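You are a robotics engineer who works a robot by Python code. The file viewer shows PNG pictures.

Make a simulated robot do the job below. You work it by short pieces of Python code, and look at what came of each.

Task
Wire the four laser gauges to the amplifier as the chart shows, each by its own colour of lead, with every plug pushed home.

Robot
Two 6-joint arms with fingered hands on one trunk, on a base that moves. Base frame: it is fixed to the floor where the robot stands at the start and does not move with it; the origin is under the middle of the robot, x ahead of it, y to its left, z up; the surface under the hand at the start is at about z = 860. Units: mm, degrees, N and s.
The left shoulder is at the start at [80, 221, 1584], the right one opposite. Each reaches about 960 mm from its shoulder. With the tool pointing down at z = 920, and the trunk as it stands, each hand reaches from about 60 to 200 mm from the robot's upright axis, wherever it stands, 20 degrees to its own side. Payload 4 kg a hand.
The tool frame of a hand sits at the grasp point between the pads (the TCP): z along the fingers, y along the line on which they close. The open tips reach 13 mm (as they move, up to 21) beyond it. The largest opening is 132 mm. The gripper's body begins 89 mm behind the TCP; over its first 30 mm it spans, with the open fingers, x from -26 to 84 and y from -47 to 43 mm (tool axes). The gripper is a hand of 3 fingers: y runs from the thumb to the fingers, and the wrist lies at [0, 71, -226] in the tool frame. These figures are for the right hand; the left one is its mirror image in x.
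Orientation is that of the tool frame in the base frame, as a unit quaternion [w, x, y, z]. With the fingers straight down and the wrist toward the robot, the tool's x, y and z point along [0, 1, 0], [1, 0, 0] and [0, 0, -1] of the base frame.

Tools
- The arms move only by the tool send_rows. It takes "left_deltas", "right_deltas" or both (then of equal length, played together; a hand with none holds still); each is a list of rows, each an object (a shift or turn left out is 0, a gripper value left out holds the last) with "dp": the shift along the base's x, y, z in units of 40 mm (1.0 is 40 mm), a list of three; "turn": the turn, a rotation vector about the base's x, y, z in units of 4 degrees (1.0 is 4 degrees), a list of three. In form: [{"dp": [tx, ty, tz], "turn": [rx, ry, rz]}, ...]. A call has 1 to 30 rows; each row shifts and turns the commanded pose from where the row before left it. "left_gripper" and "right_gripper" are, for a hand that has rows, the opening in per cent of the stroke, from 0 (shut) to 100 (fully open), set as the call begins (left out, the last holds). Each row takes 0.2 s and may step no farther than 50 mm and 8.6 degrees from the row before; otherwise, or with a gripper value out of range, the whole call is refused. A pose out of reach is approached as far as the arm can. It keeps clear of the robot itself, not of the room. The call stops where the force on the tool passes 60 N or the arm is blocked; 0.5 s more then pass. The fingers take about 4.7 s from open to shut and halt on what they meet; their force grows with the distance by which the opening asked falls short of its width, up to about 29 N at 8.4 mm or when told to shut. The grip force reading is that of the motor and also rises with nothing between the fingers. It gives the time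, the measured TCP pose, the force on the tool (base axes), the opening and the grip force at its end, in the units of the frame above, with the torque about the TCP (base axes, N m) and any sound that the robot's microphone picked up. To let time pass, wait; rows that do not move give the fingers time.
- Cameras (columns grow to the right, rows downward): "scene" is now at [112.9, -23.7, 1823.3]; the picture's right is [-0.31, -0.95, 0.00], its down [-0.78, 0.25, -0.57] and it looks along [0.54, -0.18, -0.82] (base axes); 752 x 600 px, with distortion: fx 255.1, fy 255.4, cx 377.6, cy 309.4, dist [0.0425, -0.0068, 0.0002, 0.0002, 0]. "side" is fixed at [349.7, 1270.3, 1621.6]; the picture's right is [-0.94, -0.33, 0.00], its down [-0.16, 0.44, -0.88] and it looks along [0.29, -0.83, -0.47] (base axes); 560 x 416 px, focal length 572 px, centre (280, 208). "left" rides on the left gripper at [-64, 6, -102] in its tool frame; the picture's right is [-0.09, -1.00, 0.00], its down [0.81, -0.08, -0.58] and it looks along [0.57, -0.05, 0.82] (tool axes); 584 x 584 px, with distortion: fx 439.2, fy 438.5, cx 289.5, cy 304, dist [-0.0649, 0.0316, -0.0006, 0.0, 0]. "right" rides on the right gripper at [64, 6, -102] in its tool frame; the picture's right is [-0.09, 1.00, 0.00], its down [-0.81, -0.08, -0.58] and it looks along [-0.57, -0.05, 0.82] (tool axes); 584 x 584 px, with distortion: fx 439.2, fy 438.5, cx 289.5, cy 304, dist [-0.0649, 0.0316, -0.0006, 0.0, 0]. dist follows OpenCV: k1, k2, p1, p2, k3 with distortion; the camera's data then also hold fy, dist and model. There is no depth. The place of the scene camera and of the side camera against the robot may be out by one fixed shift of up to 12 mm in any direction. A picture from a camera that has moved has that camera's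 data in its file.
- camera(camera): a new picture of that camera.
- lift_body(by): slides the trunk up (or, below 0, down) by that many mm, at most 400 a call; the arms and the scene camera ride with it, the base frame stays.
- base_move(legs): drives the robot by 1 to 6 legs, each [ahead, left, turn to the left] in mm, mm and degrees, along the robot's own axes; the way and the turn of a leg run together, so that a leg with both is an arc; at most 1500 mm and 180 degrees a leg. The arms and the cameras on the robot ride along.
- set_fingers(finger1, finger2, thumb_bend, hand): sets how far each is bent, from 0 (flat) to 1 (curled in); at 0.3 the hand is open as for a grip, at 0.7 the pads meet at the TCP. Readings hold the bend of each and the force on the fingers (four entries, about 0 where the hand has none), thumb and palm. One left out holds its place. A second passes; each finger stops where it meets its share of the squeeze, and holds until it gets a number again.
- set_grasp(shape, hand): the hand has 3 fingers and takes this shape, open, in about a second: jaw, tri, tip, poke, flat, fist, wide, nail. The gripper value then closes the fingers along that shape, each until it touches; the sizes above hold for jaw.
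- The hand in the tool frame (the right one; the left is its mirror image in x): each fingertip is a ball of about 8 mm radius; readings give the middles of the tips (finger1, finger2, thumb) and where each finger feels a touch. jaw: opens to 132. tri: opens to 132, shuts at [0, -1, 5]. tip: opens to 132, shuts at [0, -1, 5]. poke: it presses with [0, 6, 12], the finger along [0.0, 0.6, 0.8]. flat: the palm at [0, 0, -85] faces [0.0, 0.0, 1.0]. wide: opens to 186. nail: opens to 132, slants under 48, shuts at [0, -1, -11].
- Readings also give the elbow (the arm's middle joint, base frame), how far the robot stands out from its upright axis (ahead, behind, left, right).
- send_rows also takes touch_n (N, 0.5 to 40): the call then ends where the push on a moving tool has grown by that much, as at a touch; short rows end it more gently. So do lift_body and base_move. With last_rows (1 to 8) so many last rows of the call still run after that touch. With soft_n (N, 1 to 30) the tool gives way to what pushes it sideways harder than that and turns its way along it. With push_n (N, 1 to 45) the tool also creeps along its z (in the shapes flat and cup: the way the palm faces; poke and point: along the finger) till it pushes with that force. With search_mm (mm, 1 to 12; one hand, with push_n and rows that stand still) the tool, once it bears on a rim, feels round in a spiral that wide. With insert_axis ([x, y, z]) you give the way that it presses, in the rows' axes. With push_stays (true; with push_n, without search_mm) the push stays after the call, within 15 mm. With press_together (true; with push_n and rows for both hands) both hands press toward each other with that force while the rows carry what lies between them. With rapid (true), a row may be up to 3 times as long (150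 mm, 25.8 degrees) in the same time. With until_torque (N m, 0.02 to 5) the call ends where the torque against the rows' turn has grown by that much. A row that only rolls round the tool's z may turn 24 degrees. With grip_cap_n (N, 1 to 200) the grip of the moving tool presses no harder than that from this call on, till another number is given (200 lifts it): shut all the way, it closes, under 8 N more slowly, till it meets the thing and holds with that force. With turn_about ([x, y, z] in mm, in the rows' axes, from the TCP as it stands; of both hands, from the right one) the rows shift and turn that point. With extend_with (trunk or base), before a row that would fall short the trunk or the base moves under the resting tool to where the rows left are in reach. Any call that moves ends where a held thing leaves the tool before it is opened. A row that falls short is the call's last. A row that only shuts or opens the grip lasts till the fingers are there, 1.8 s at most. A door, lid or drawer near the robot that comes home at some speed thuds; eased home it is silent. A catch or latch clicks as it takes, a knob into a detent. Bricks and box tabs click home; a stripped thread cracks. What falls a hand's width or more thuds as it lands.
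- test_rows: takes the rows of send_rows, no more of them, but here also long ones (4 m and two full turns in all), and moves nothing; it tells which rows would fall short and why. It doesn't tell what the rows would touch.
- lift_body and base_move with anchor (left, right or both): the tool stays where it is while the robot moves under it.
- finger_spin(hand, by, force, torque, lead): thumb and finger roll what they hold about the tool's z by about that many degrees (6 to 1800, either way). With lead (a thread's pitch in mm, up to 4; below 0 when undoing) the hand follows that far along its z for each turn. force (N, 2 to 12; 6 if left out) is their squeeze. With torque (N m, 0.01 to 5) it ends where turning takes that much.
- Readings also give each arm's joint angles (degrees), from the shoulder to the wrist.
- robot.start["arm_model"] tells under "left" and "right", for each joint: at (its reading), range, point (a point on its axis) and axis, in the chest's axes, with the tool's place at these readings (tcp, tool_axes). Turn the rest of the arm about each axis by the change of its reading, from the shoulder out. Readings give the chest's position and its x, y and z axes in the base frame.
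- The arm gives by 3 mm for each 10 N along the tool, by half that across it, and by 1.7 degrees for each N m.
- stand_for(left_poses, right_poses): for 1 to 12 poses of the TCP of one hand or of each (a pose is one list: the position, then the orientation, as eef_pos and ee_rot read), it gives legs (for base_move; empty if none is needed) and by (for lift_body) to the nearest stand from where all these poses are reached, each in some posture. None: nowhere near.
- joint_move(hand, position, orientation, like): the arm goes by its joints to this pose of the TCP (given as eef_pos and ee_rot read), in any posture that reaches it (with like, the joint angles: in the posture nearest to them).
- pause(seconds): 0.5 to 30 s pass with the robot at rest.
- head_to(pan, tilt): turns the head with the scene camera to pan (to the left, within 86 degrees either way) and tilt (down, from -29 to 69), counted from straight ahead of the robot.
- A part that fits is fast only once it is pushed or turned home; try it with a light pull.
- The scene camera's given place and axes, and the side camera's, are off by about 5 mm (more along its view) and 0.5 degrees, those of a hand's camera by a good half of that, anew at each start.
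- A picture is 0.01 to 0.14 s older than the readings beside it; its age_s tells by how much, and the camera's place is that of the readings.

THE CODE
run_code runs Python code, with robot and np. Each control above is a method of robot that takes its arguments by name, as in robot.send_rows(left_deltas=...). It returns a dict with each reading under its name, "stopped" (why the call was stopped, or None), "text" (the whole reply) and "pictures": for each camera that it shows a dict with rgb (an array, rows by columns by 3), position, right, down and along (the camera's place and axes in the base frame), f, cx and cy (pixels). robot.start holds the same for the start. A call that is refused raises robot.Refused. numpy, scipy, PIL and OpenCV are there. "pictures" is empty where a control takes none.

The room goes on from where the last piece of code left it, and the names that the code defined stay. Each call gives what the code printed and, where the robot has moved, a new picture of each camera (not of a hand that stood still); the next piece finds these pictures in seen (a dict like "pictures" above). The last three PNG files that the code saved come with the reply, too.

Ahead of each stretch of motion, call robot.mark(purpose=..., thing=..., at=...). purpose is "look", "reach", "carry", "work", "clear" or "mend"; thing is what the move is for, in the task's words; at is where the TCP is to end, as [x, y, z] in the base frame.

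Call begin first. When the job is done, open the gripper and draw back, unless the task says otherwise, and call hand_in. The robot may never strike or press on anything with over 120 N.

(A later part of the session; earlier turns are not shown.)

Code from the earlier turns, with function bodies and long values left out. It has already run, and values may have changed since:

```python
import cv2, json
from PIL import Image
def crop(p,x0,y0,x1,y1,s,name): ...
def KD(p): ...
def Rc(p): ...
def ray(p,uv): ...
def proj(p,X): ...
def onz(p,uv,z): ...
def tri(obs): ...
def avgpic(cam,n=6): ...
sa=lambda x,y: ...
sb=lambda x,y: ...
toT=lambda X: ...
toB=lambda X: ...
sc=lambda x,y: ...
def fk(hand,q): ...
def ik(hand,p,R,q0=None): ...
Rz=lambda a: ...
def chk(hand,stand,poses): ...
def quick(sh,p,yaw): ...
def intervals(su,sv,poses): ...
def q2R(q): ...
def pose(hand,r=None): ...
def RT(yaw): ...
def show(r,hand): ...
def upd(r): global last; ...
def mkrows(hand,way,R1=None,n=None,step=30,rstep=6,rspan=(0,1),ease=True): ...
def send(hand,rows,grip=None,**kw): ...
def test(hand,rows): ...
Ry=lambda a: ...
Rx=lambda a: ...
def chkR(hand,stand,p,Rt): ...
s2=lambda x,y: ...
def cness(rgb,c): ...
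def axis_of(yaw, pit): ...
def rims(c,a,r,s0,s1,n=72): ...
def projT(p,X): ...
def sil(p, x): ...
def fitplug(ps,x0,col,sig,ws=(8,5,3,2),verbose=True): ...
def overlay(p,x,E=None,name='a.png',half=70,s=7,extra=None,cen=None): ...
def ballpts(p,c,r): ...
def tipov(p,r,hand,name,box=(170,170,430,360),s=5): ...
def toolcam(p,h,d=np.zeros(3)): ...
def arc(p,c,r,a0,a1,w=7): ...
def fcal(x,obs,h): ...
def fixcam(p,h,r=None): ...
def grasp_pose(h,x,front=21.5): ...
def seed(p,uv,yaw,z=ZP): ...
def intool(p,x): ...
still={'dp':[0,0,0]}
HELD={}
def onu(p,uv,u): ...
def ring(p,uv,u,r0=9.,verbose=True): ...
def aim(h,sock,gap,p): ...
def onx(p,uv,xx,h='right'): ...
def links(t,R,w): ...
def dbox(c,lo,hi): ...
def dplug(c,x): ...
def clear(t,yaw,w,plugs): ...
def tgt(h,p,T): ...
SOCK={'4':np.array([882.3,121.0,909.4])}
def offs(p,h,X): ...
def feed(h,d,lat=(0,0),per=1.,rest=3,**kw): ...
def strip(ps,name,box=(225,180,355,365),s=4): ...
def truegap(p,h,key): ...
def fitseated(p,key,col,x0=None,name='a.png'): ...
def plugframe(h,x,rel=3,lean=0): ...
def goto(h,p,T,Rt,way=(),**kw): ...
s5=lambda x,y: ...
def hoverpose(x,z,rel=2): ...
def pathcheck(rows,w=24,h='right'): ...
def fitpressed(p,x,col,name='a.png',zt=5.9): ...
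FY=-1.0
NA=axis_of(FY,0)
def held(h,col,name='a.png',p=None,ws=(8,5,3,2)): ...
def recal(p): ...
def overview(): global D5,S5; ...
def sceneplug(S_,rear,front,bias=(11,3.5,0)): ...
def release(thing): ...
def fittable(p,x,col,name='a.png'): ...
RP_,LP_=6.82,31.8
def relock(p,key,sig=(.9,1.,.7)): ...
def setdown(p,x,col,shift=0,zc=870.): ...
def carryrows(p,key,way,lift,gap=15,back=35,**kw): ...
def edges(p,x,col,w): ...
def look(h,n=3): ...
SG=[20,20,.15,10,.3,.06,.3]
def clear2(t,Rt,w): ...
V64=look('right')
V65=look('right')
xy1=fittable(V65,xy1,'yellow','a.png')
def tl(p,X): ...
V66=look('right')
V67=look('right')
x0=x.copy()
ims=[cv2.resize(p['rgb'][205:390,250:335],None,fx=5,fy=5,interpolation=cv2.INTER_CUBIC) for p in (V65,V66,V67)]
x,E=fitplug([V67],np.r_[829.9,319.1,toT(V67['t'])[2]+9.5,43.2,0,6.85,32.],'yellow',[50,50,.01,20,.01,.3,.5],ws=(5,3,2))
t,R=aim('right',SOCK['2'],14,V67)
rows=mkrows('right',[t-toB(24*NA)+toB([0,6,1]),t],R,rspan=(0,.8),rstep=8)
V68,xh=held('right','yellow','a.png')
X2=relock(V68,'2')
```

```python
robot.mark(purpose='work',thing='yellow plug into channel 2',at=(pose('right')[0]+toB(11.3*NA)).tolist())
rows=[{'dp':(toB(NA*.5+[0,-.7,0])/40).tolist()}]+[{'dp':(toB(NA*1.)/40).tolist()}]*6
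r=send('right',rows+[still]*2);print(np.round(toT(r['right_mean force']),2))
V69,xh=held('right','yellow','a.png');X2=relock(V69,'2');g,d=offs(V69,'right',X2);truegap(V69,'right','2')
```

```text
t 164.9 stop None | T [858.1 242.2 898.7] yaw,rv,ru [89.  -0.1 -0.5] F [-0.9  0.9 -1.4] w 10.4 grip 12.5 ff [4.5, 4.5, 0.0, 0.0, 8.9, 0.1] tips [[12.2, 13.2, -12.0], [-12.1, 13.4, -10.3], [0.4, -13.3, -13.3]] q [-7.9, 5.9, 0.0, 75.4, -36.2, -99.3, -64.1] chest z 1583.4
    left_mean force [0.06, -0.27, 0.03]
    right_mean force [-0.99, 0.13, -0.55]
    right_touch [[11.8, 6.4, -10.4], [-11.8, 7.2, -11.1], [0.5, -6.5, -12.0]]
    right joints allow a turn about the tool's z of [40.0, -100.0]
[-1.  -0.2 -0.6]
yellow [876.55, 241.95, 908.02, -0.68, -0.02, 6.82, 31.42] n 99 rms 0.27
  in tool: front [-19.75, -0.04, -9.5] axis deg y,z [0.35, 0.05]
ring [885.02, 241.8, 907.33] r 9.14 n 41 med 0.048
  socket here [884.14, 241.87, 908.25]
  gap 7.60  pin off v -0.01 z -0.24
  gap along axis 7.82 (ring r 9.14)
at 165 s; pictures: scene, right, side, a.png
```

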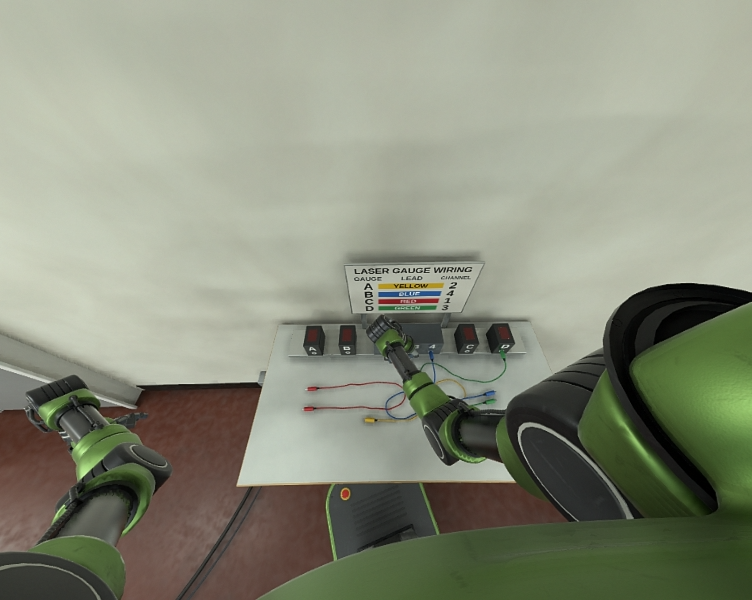

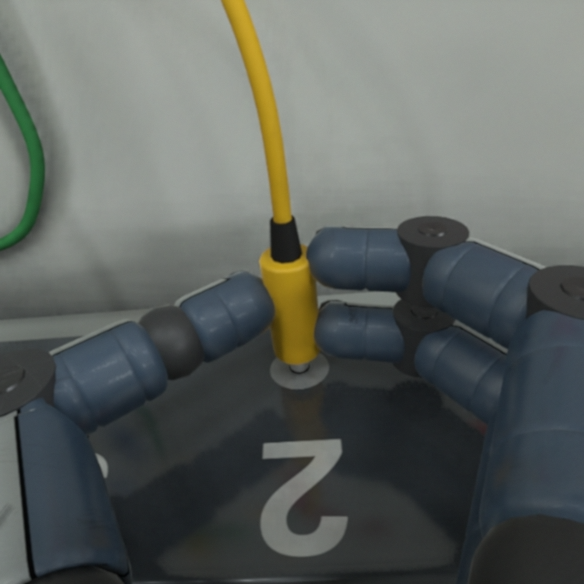

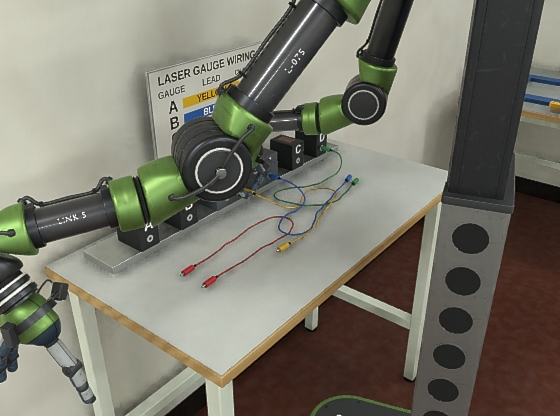

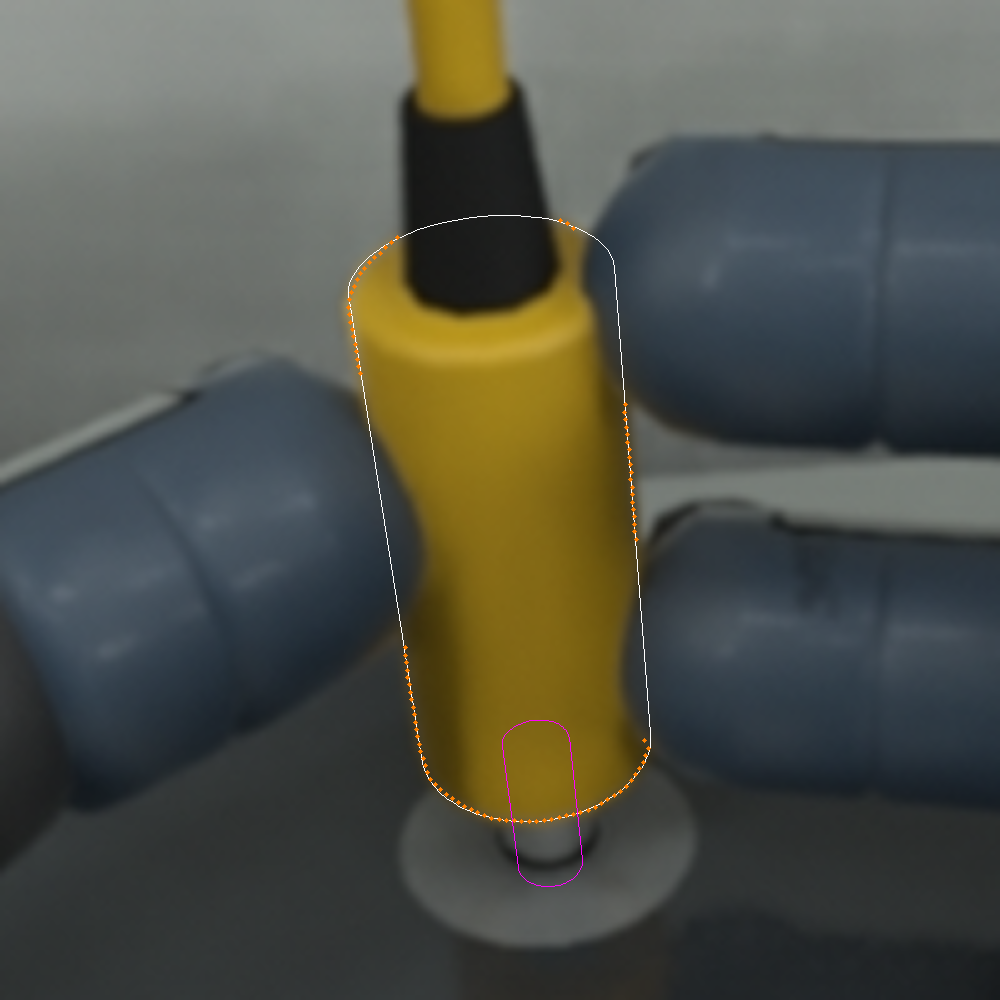

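```python
rows=[{'dp':(toB(NA*.5+[0,0,-1.2])/40).tolist()}]+[{'dp':(toB(NA*1.15)/40).tolist()}]*3
r=send('right',rows+[still]*2);print(np.round(toT(r['right_mean force']),2))
V70,xh=held('right','yellow','a.png');X2=relock(V70,'2');g,d=offs(V70,'right',X2);truegap(V70,'right','2')
strip([V68,V69,V70],'b.png')
```

```text
t 166.2 stop None | T [861.  241.1 898.7] yaw,rv,ru [89.  -0.1 -0.5] F [-5.3  1.5 -0.1] w 10.5 grip 11.9 ff [4.8, 5.0, 0.0, 0.0, 9.0, 0.0] tips [[12.2, 13.2, -12.0], [-12.1, 13.4, -10.3], [0.4, -13.3, -13.3]] q [-7.7, 6.4, 0.0, 74.7, -36.2, -99.0, -64.2] chest z 1583.9
    left_mean force [0.04, -0.19, -0.19]
    right_mean force [-4.83, 2.42, -0.08]
    right_touch [[11.5, 7.2, -11.1], [-12.4, 6.9, -10.3], [0.7, -6.0, -12.3]]
    right joints allow a turn about the tool's z of [40.0, -100.0]
[-5.3  0.8 -0.1]
yellow [879.69, 241.16, 907.52, -0.05, -0.11, 6.81, 31.56] n 98 rms 0.26
  in tool: front [-19.63, 0.18, -9.48] axis deg y,z [0.94, 0.11]
ring [885.02, 241.24, 907.96] r 9.13 n 34 med 0.045
  socket here [884.45, 241.29, 908.58]
  gap 4.76  pin off v -0.08 z -1.08
  gap along axis 5.75 (ring r 9.13)
at 166 s; pictures: scene, side, a.png, b.png
```

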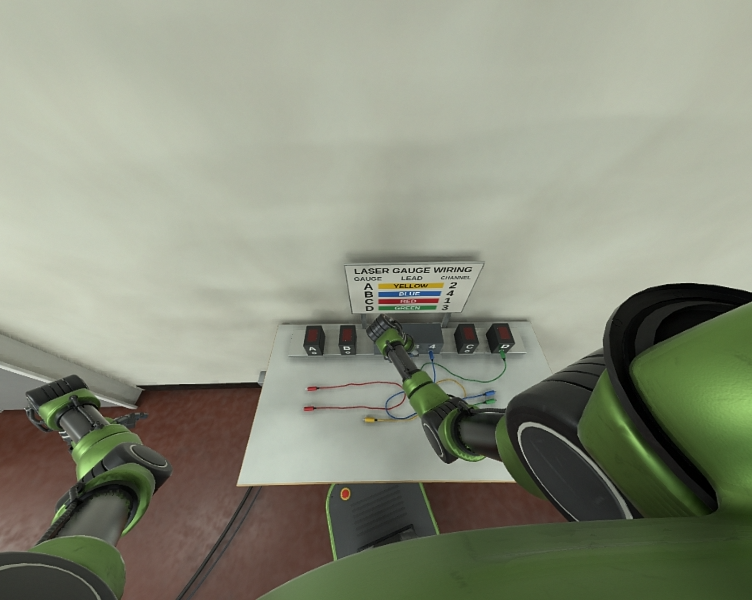

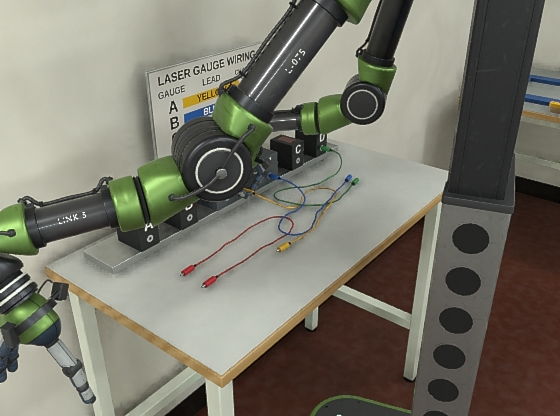

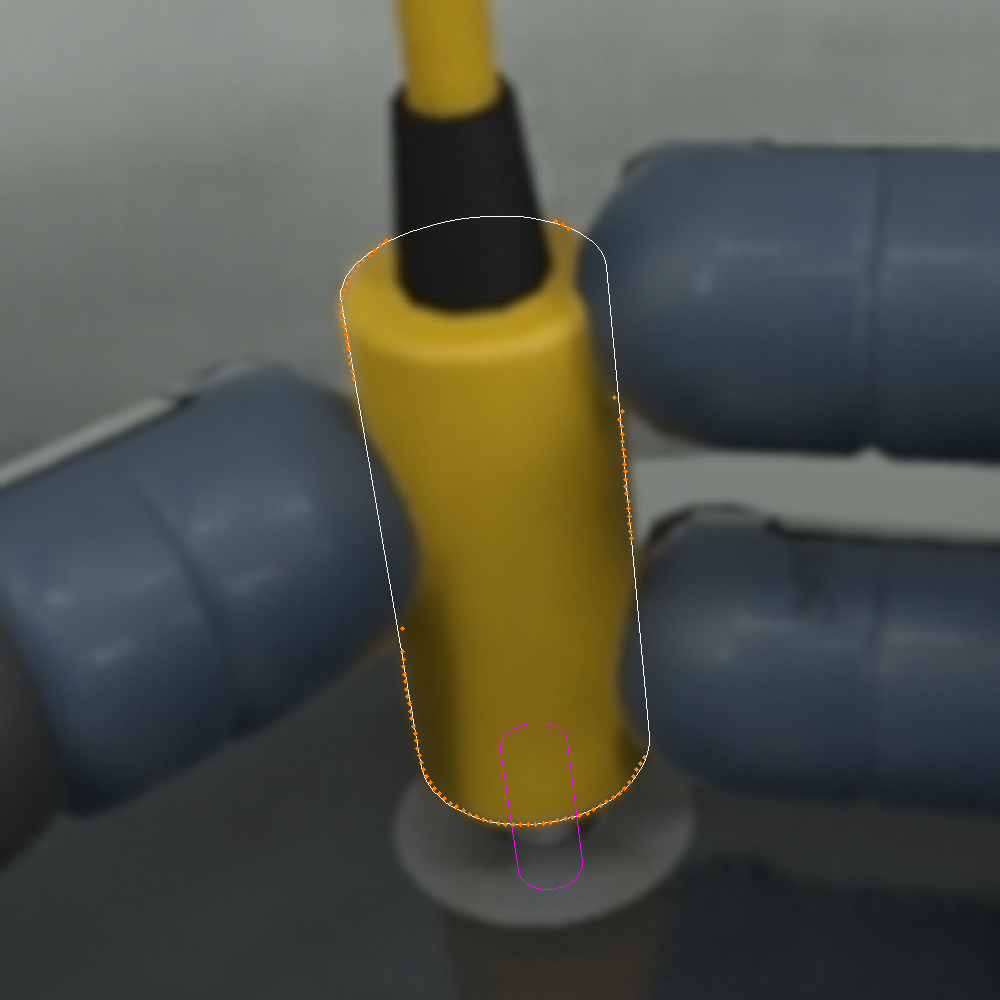

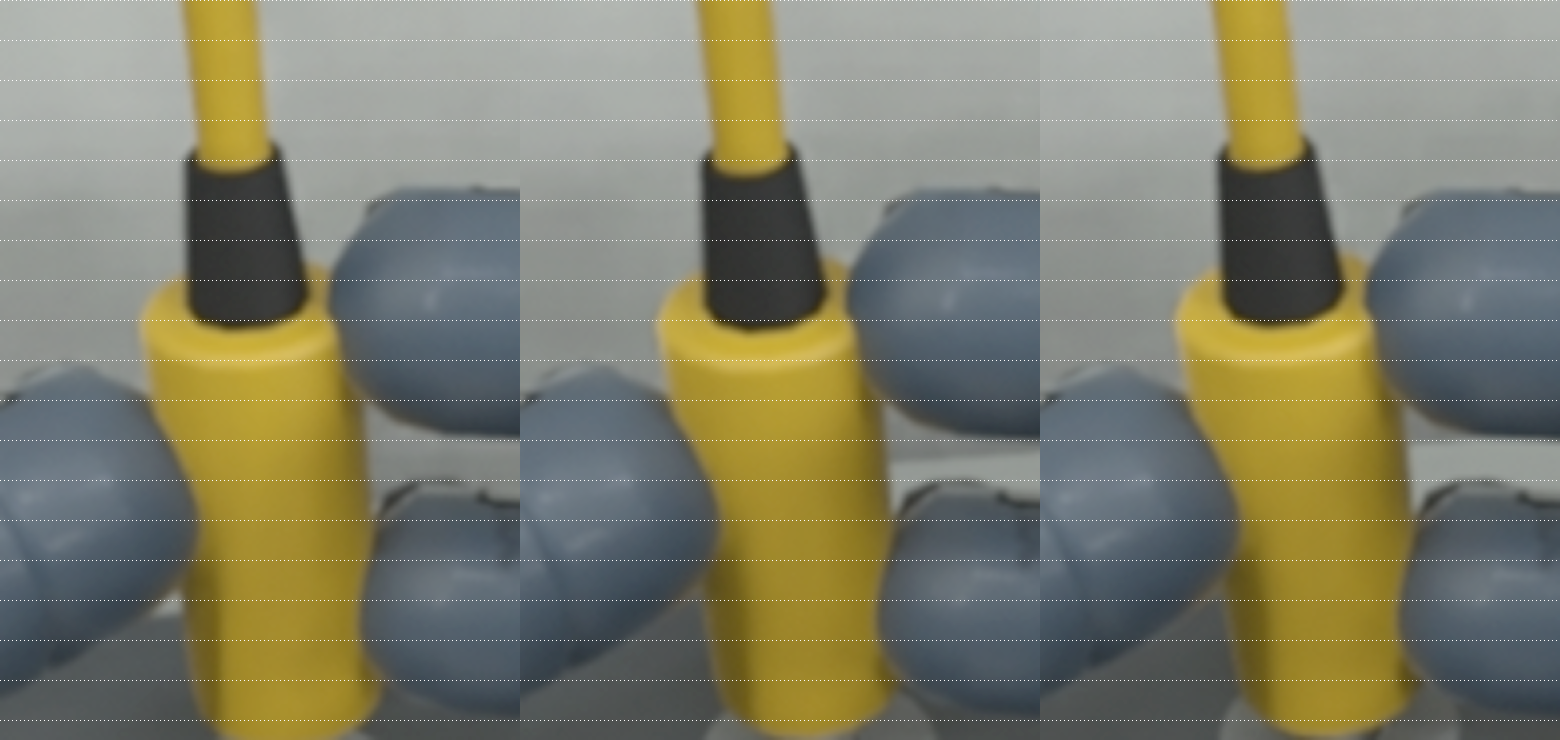

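```python
r=feed('right',4,lat=(.3,-.8),per=1.35,rest=2,grip_cap_n=15)
V71,xh=held('right','yellow','a.png');X2=relock(V71,'2');g,d=offs(V71,'right',X2);truegap(V71,'right','2')
strip([V69,V70,V71],'b.png')
```

```text
t 167.3 stop None | T [863.4 241.7 897. ] yaw,rv,ru [89.  -0.1 -0.5] F [-10.   1.   2.] w 10.1 grip 15.3 ff [5.5, 6.9, 0.0, 0.1, 11.8, 0.1] tips [[12.0, 12.4, -12.3], [-11.8, 13.1, -12.1], [0.2, -12.1, -13.3]] q [-7.5, 7.0, 0.0, 73.7, -36.3, -98.6, -64.1] chest z 1583.2
    left_mean force [0.41, 0.05, -0.14]
    right_mean force [-9.13, 4.01, 1.38]
    right_touch [[11.3, 6.1, -11.2], [-12.2, 6.5, -11.8], [0.1, -5.5, -12.0]]
    right joints allow a turn about the tool's z of [40.0, -100.0]
  mean F (bench) [-9.92, 0.99, 1.38]
yellow [882.59, 241.93, 906.19, -0.64, -0.07, 6.83, 32.0] n 90 rms 0.24
  in tool: front [-19.8, -0.07, -9.5] axis deg y,z [0.34, 0.11]
ring [885.02, 242.1, 908.07] r 9.1 n 35 med 0.033
  socket here [884.6, 242.14, 908.53]
  gap 2.00  pin off v -0.19 z -2.35
  gap along axis 4.14 (ring r 9.10)
at 167 s; pictures: scene, side, a.png, b.png
```

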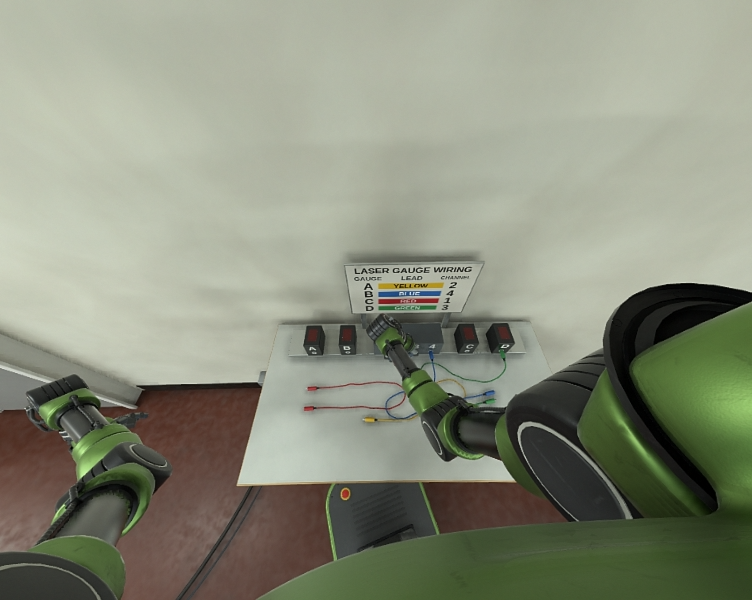

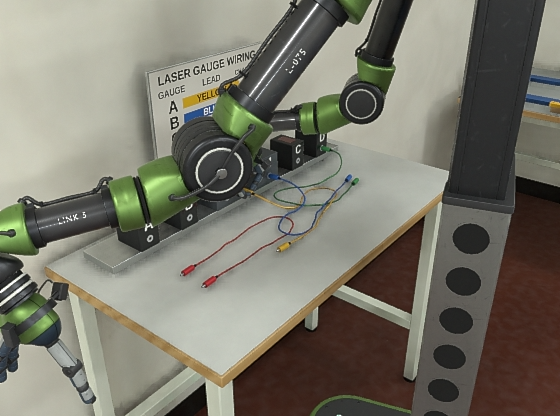

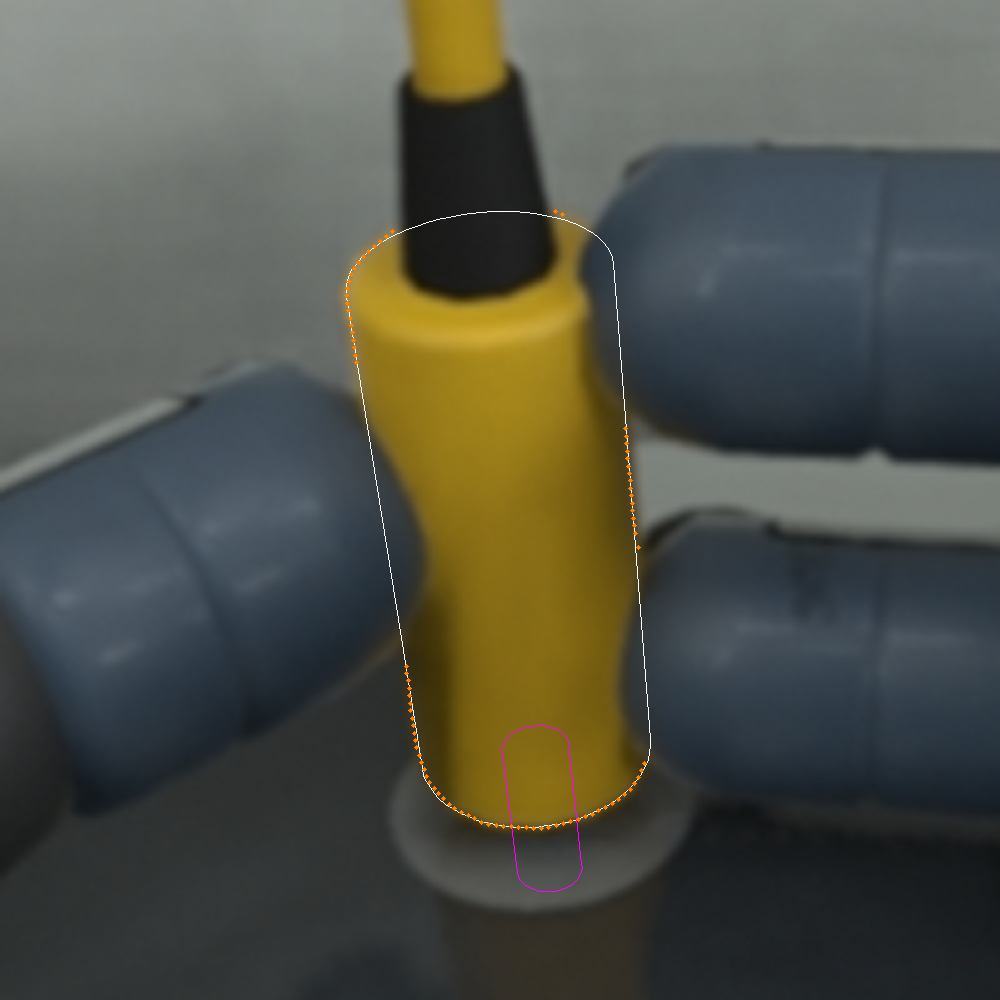

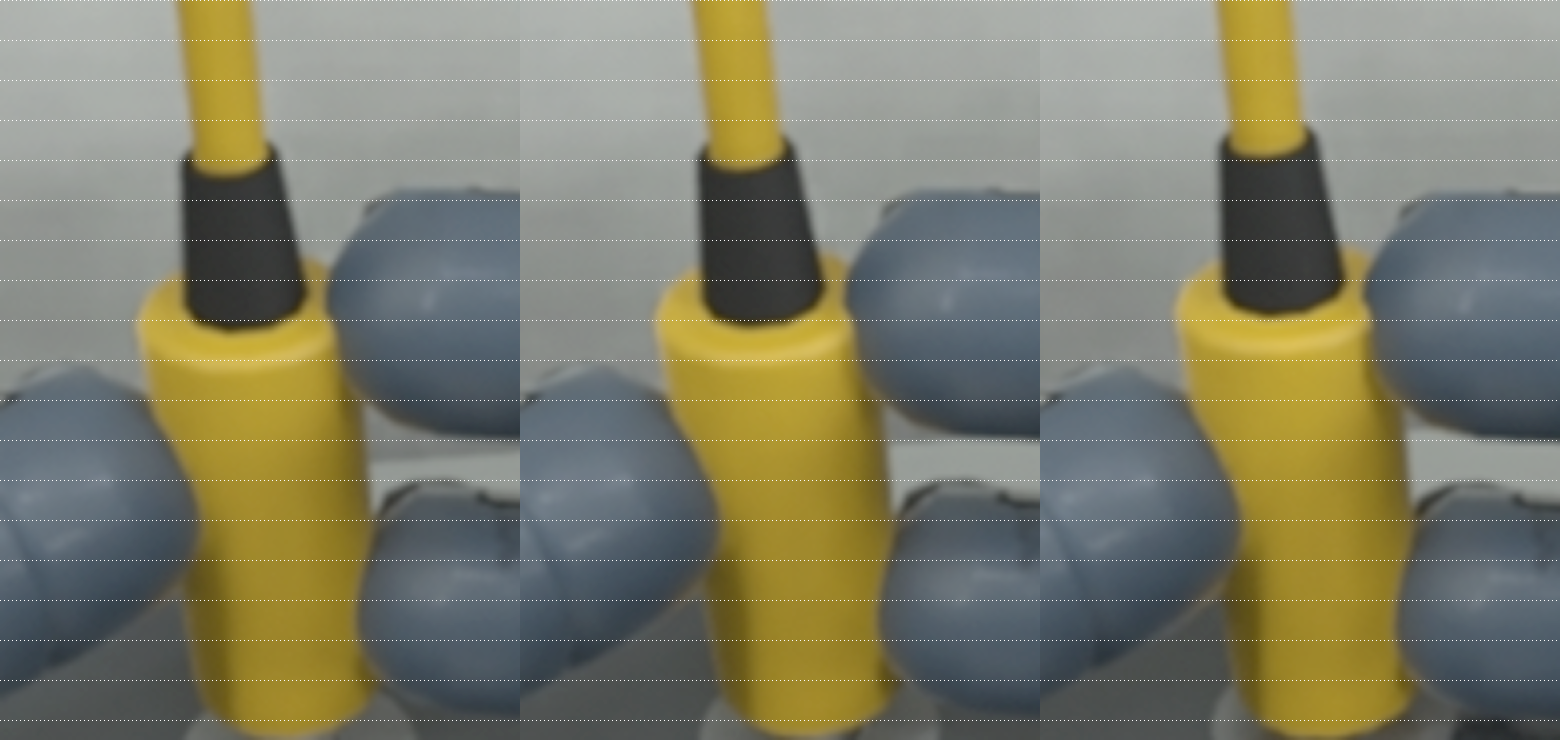

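```python
r=feed('right',4.5,lat=(.3,0),per=1.5,rest=2)
V72,xh=held('right','yellow','a.png');X2=relock(V72,'2');g,d=offs(V72,'right',X2);truegap(V72,'right','2')
strip([V70,V71,V72],'b.png')
```

```text
t 168.4 stop None | T [867.  240.8 897.9] yaw,rv,ru [89.4 -0.4 -0.4] F [-13.4   1.    3.2] w 9.8 grip 15.3 ff [5.5, 10.5, 0.1, 0.1, 10.8, 0.1] tips [[11.5, 11.5, -11.5], [-12.0, 11.5, -11.9], [0.2, -12.1, -13.3]] q [-7.4, 7.5, 0.0, 73.0, -36.4, -98.1, -64.3] chest z 1584.5
    left_mean force [0.31, -0.08, 0.21]
    right_mean force [-11.99, 4.7, 2.36]
    right_touch [[12.9, 6.9, -7.1], [-11.5, 6.8, -9.7], [0.7, -5.6, -10.4]]
    right joints allow a turn about the tool's z of [50.0, -100.0]
  mean F (bench) [-12.86, 0.76, 2.36]
yellow [884.96, 241.06, 906.85, -0.78, 0.27, 6.79, 31.8] n 46 rms 0.31
  in tool: front [-17.99, -0.22, -9.49] axis deg y,z [-0.1, 0.09]
ring [885.02, 241.19, 908.87] r 9.049 n 30 med 0.042
  socket here [885.07, 241.19, 908.81]
  gap 0.12  pin off v -0.10 z -1.93
  gap along axis 1.84 (ring r 9.05)
at 168 s; pictures: scene, right, side, a.png, b.png
```

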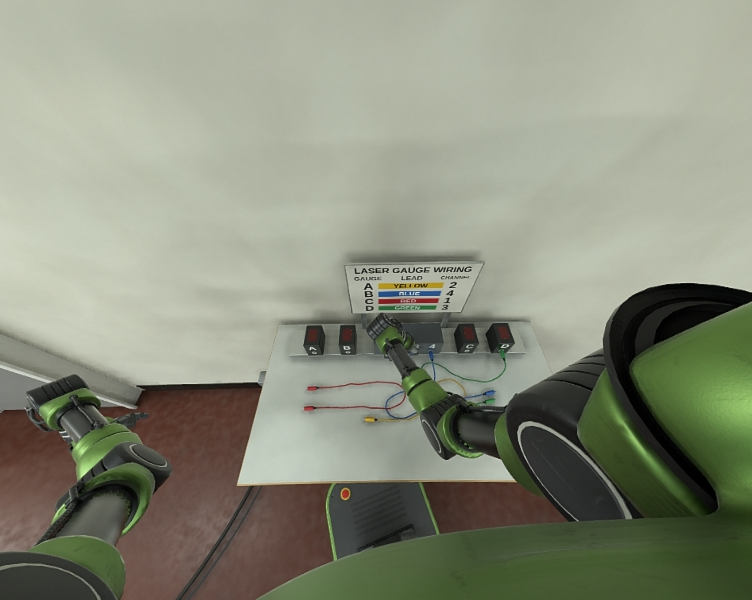

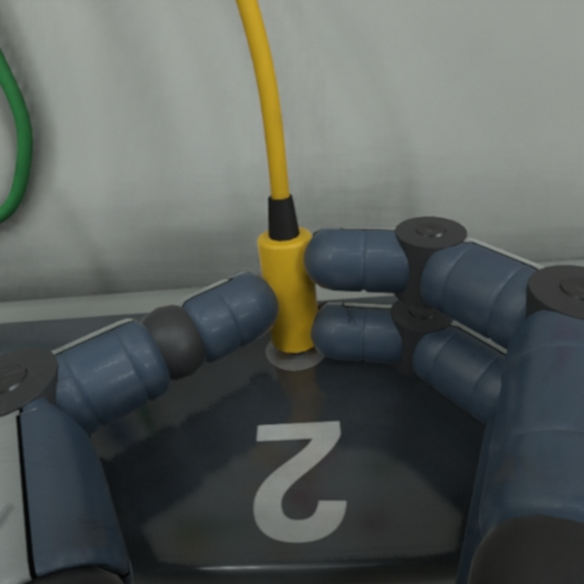

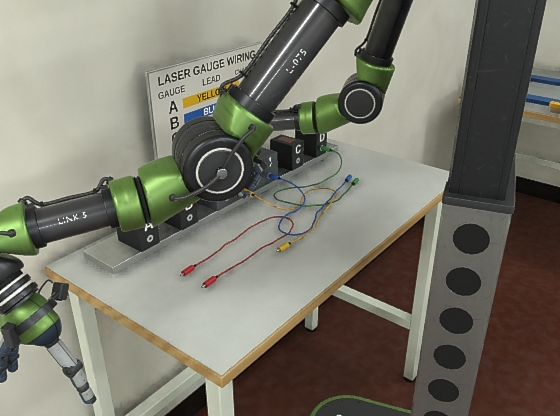

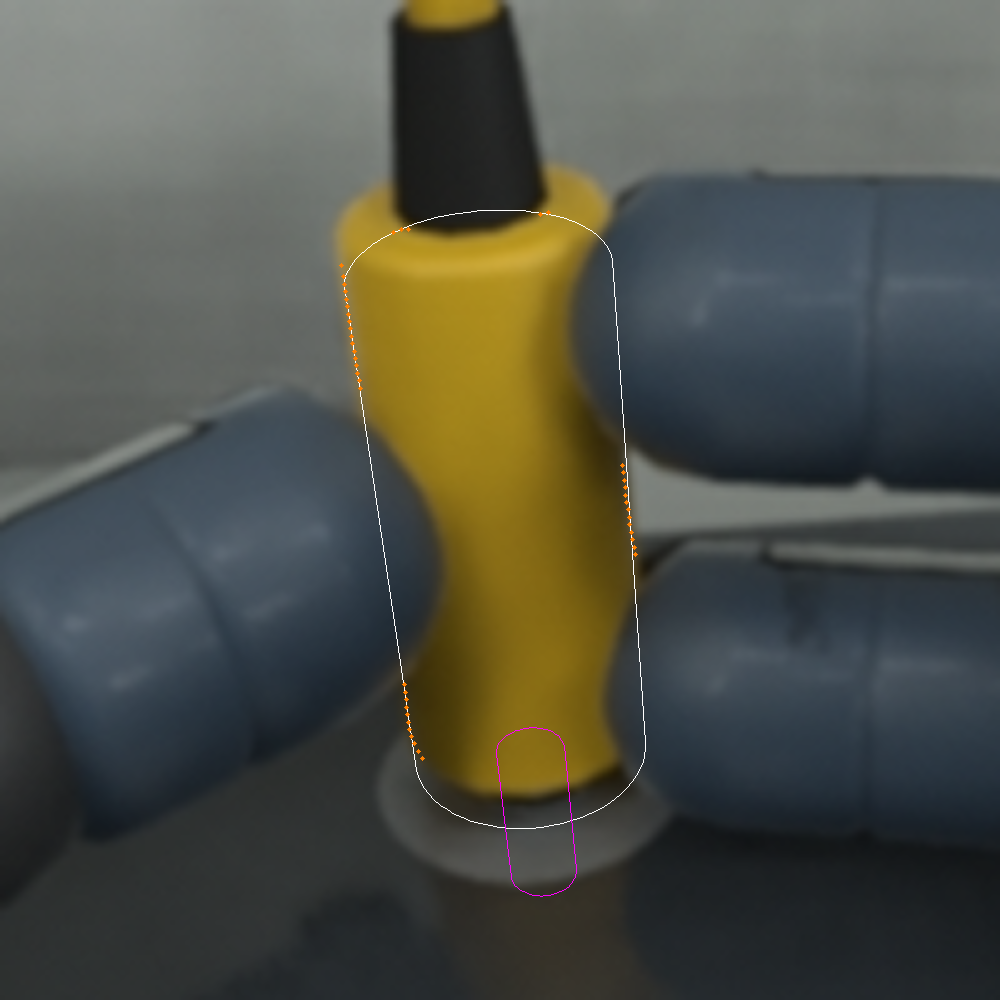

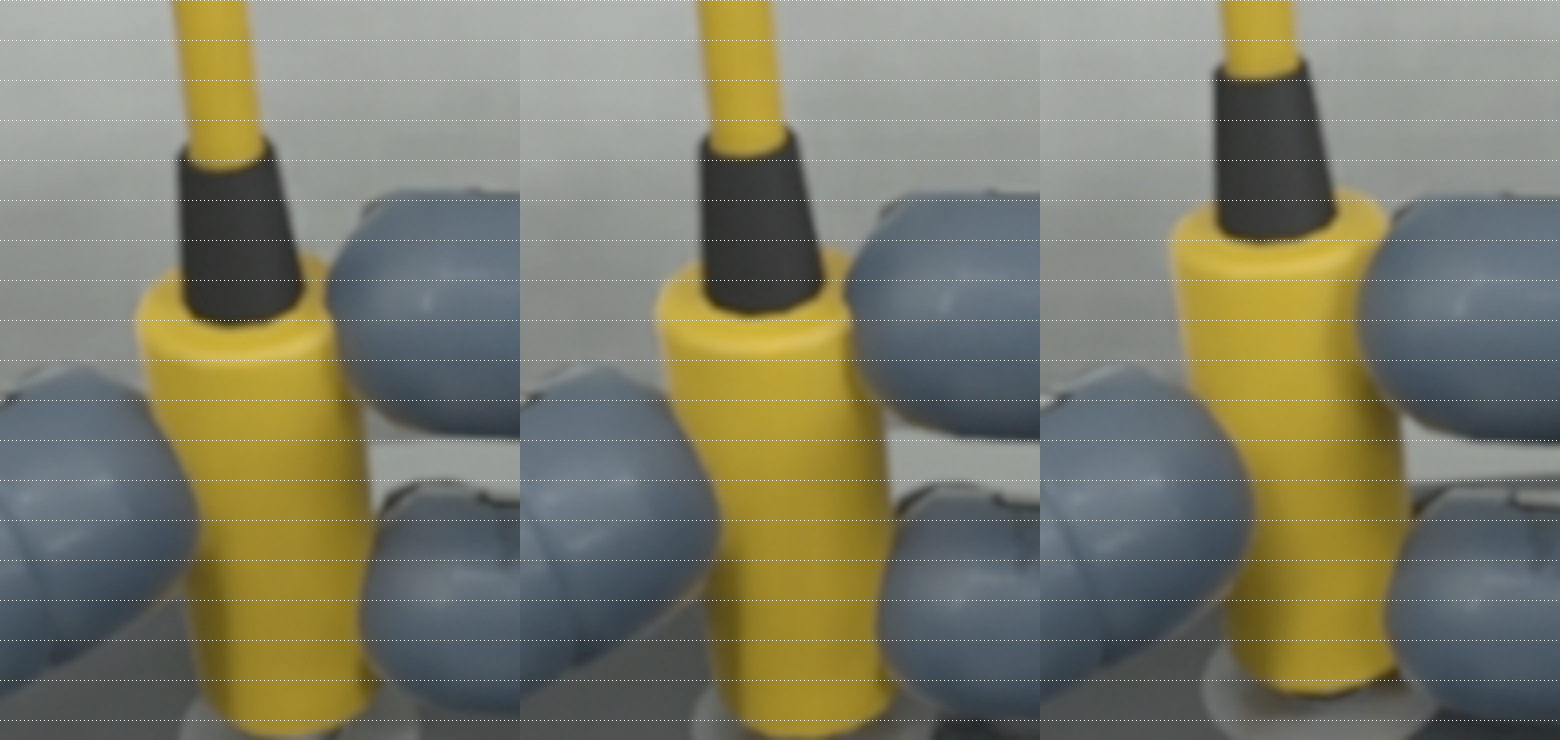

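```python
robot.mark(purpose='mend',thing='yellow plug',at=(pose('right')[0]+toB(-6*NA)+[0,0,-2]).tolist())
r=feed('right',-11,lat=(-.3,-1),per=4,rest=1,grip=21)
V73=look('right');X2=relock(V73,'2')
x,E=fitplug([V73],np.r_[X2-4*NA,FY,6,6.82,31.8],'yellow',[20,20,20,10,10,.3,.05],ws=(14,10,8,5,3,2));intool(V73,x)
xs,X2=fitseated(V73,'2','yellow',x)
```

```text
t 169.8 stop None | T [861.4 242.8 895.9] yaw,rv,ru [89.  -0.2 -0.4] F [ 1.2 -0.5  0.5] w 20.5 grip 0.1 ff [0.0, 0.0, 0.0, 0.0, 0.0, 0.1] tips [[12.8, 18.2, -11.0], [-11.2, 18.4, -10.9], [0.2, -18.9, -12.3]] q [-7.8, 6.4, 0.0, 74.3, -36.2, -98.7, -63.8] chest z 1584.2
    right joints allow a turn about the tool's z of [40.0, -100.0]
ring [885.02, 242.03, 908.38] r 9.036 n 44 med 0.046
  socket here [884.92, 242.03, 908.49]
yellow [882.84, 241.97, 906.22, -0.35, 4.4, 6.92, 31.8] n 191 rms 0.23
  in tool: front [-22.67, -0.04, -10.88] axis deg y,z [0.66, -4.25]
ring [885.02, 242.03, 908.38] r 9.036 n 44 med 0.046
  socket here [884.92, 242.03, 908.49]
  seated: gap 4.23 yaw -0.6 pitch 1.2 dv 0.07 r 6.68 L 31.63 n 191
  in tool: front [-20.53, 0.08, -13.03] axis deg y,z [0.45, -1.05]
at 170 s; pictures: scene, right, side, a.png
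```

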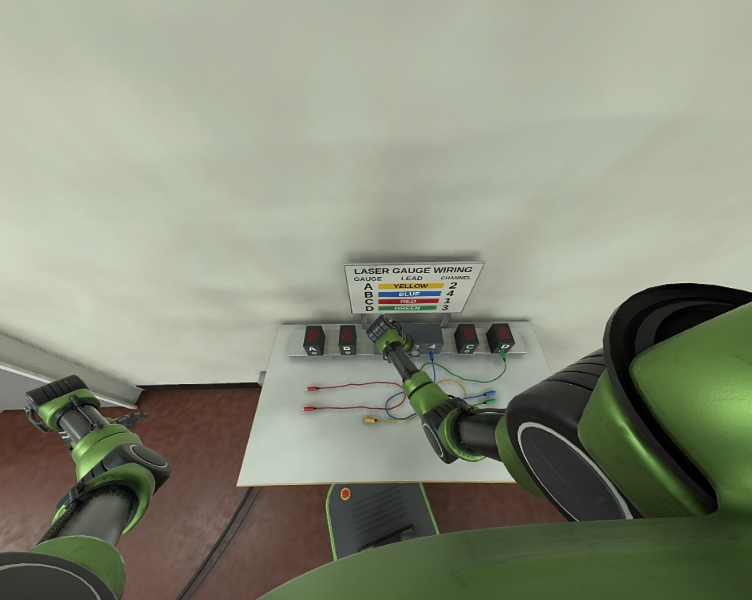

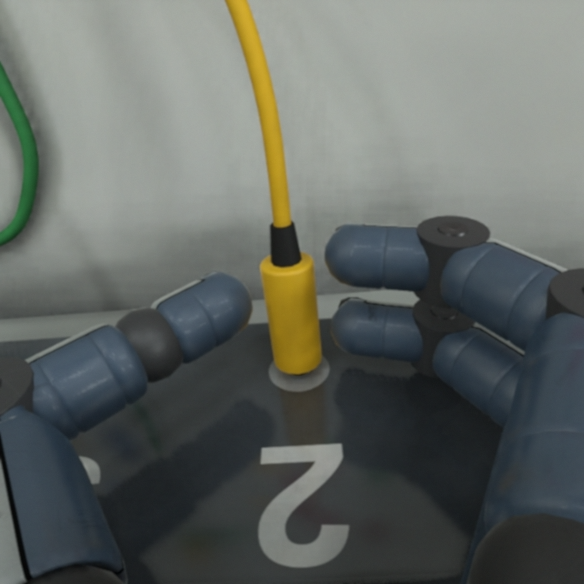

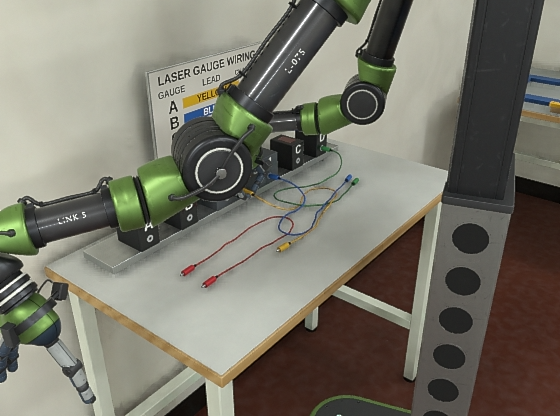

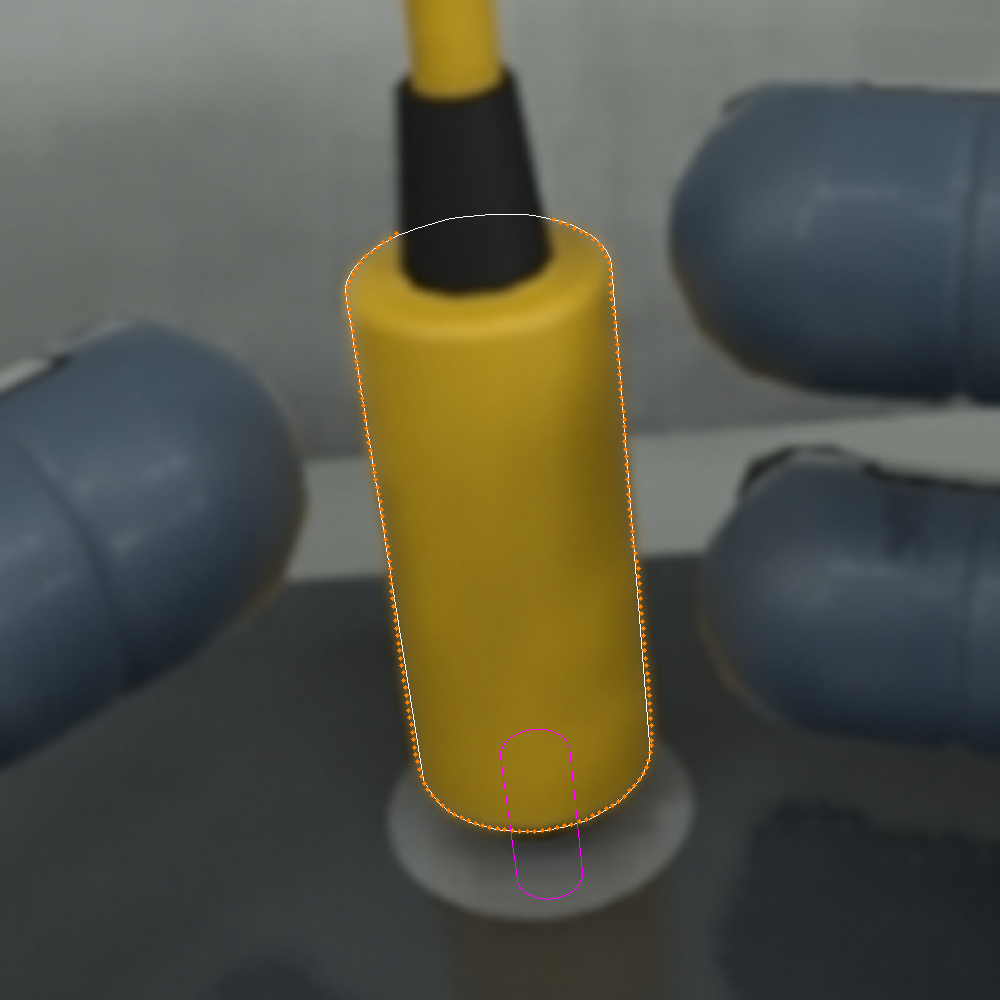

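```python
r=send('right',[{'dp':(toB(NA*.7+[0,0,-1.8])/40).tolist()}]+[still]*2)
r=send('right',[still]*2,grip=0,grip_cap_n=12)
V74=look('right')
xs,X2=fitseated(V74,'2','yellow',xs)
x,E=fitplug([V74],np.r_[xs[:5],6.82,31.8],'yellow',[20,20,20,10,10,.3,.05],ws=(5,3,2));intool(V74,x)
strip([V68,V71,V74],'b.png')
```

```text
t 170.8 stop None | T [861.9 241.5 894.3] yaw,rv,ru [89.  -0.2 -0.4] F [ 0.  -0.4 -0.3] w 20.9 grip 0.1 ff [0.1, 0.0, 0.0, 0.1, 0.0, 0.1] tips [[12.8, 18.2, -11.0], [-11.2, 18.4, -10.9], [0.2, -18.9, -12.3]] q [-7.8, 6.6, 0.0, 73.7, -36.1, -98.4, -63.6] chest z 1584.2
    left_mean force [0.11, -0.14, -0.01]
    right_mean force [-0.03, -0.23, -0.28]
    right joints allow a turn about the tool's z of [50.0, -100.0]
t 171.9 stop None | T [861.7 241.2 893.9] yaw,rv,ru [89.  -0.1 -0.5] F [-0.7 -0.5 -0.2] w 10.6 grip 11.5 ff [4.8, 4.8, 0.1, 0.0, 9.3, 0.0] tips [[12.3, 13.0, -11.0], [-12.5, 12.6, -11.0], [0.7, -12.0, -13.3]] q [-7.8, 6.6, 0.0, 73.7, -36.1, -98.4, -63.6] chest z 1584.2
    left_mean force [-0.02, 0.03, 0.01]
    right_mean force [-0.14, 0.25, -0.01]
    right_touch [[10.1, 7.4, -10.6], [-11.0, 7.4, -11.8], [-0.2, -7.0, -12.4]]
    right joints allow a turn about the tool's z of [50.0, -100.0]
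ring [885.02, 241.24, 908.77] r 9.029 n 42 med 0.047
  socket here [885.09, 241.23, 908.7]
  seated: gap 3.86 yaw -1.1 pitch 2.3 dv 0.12 r 6.63 L 31.64 n 90
  in tool: front [-20.29, -0.09, -15.18] axis deg y,z [-0.09, -2.21]
yellow [882.68, 241.32, 906.99, -0.88, 3.27, 6.79, 31.8] n 90 rms 0.28
  in tool: front [-21.74, -0.16, -13.64] axis deg y,z [0.13, -3.22]
at 172 s; pictures: scene, right, side, a.png, b.png
```

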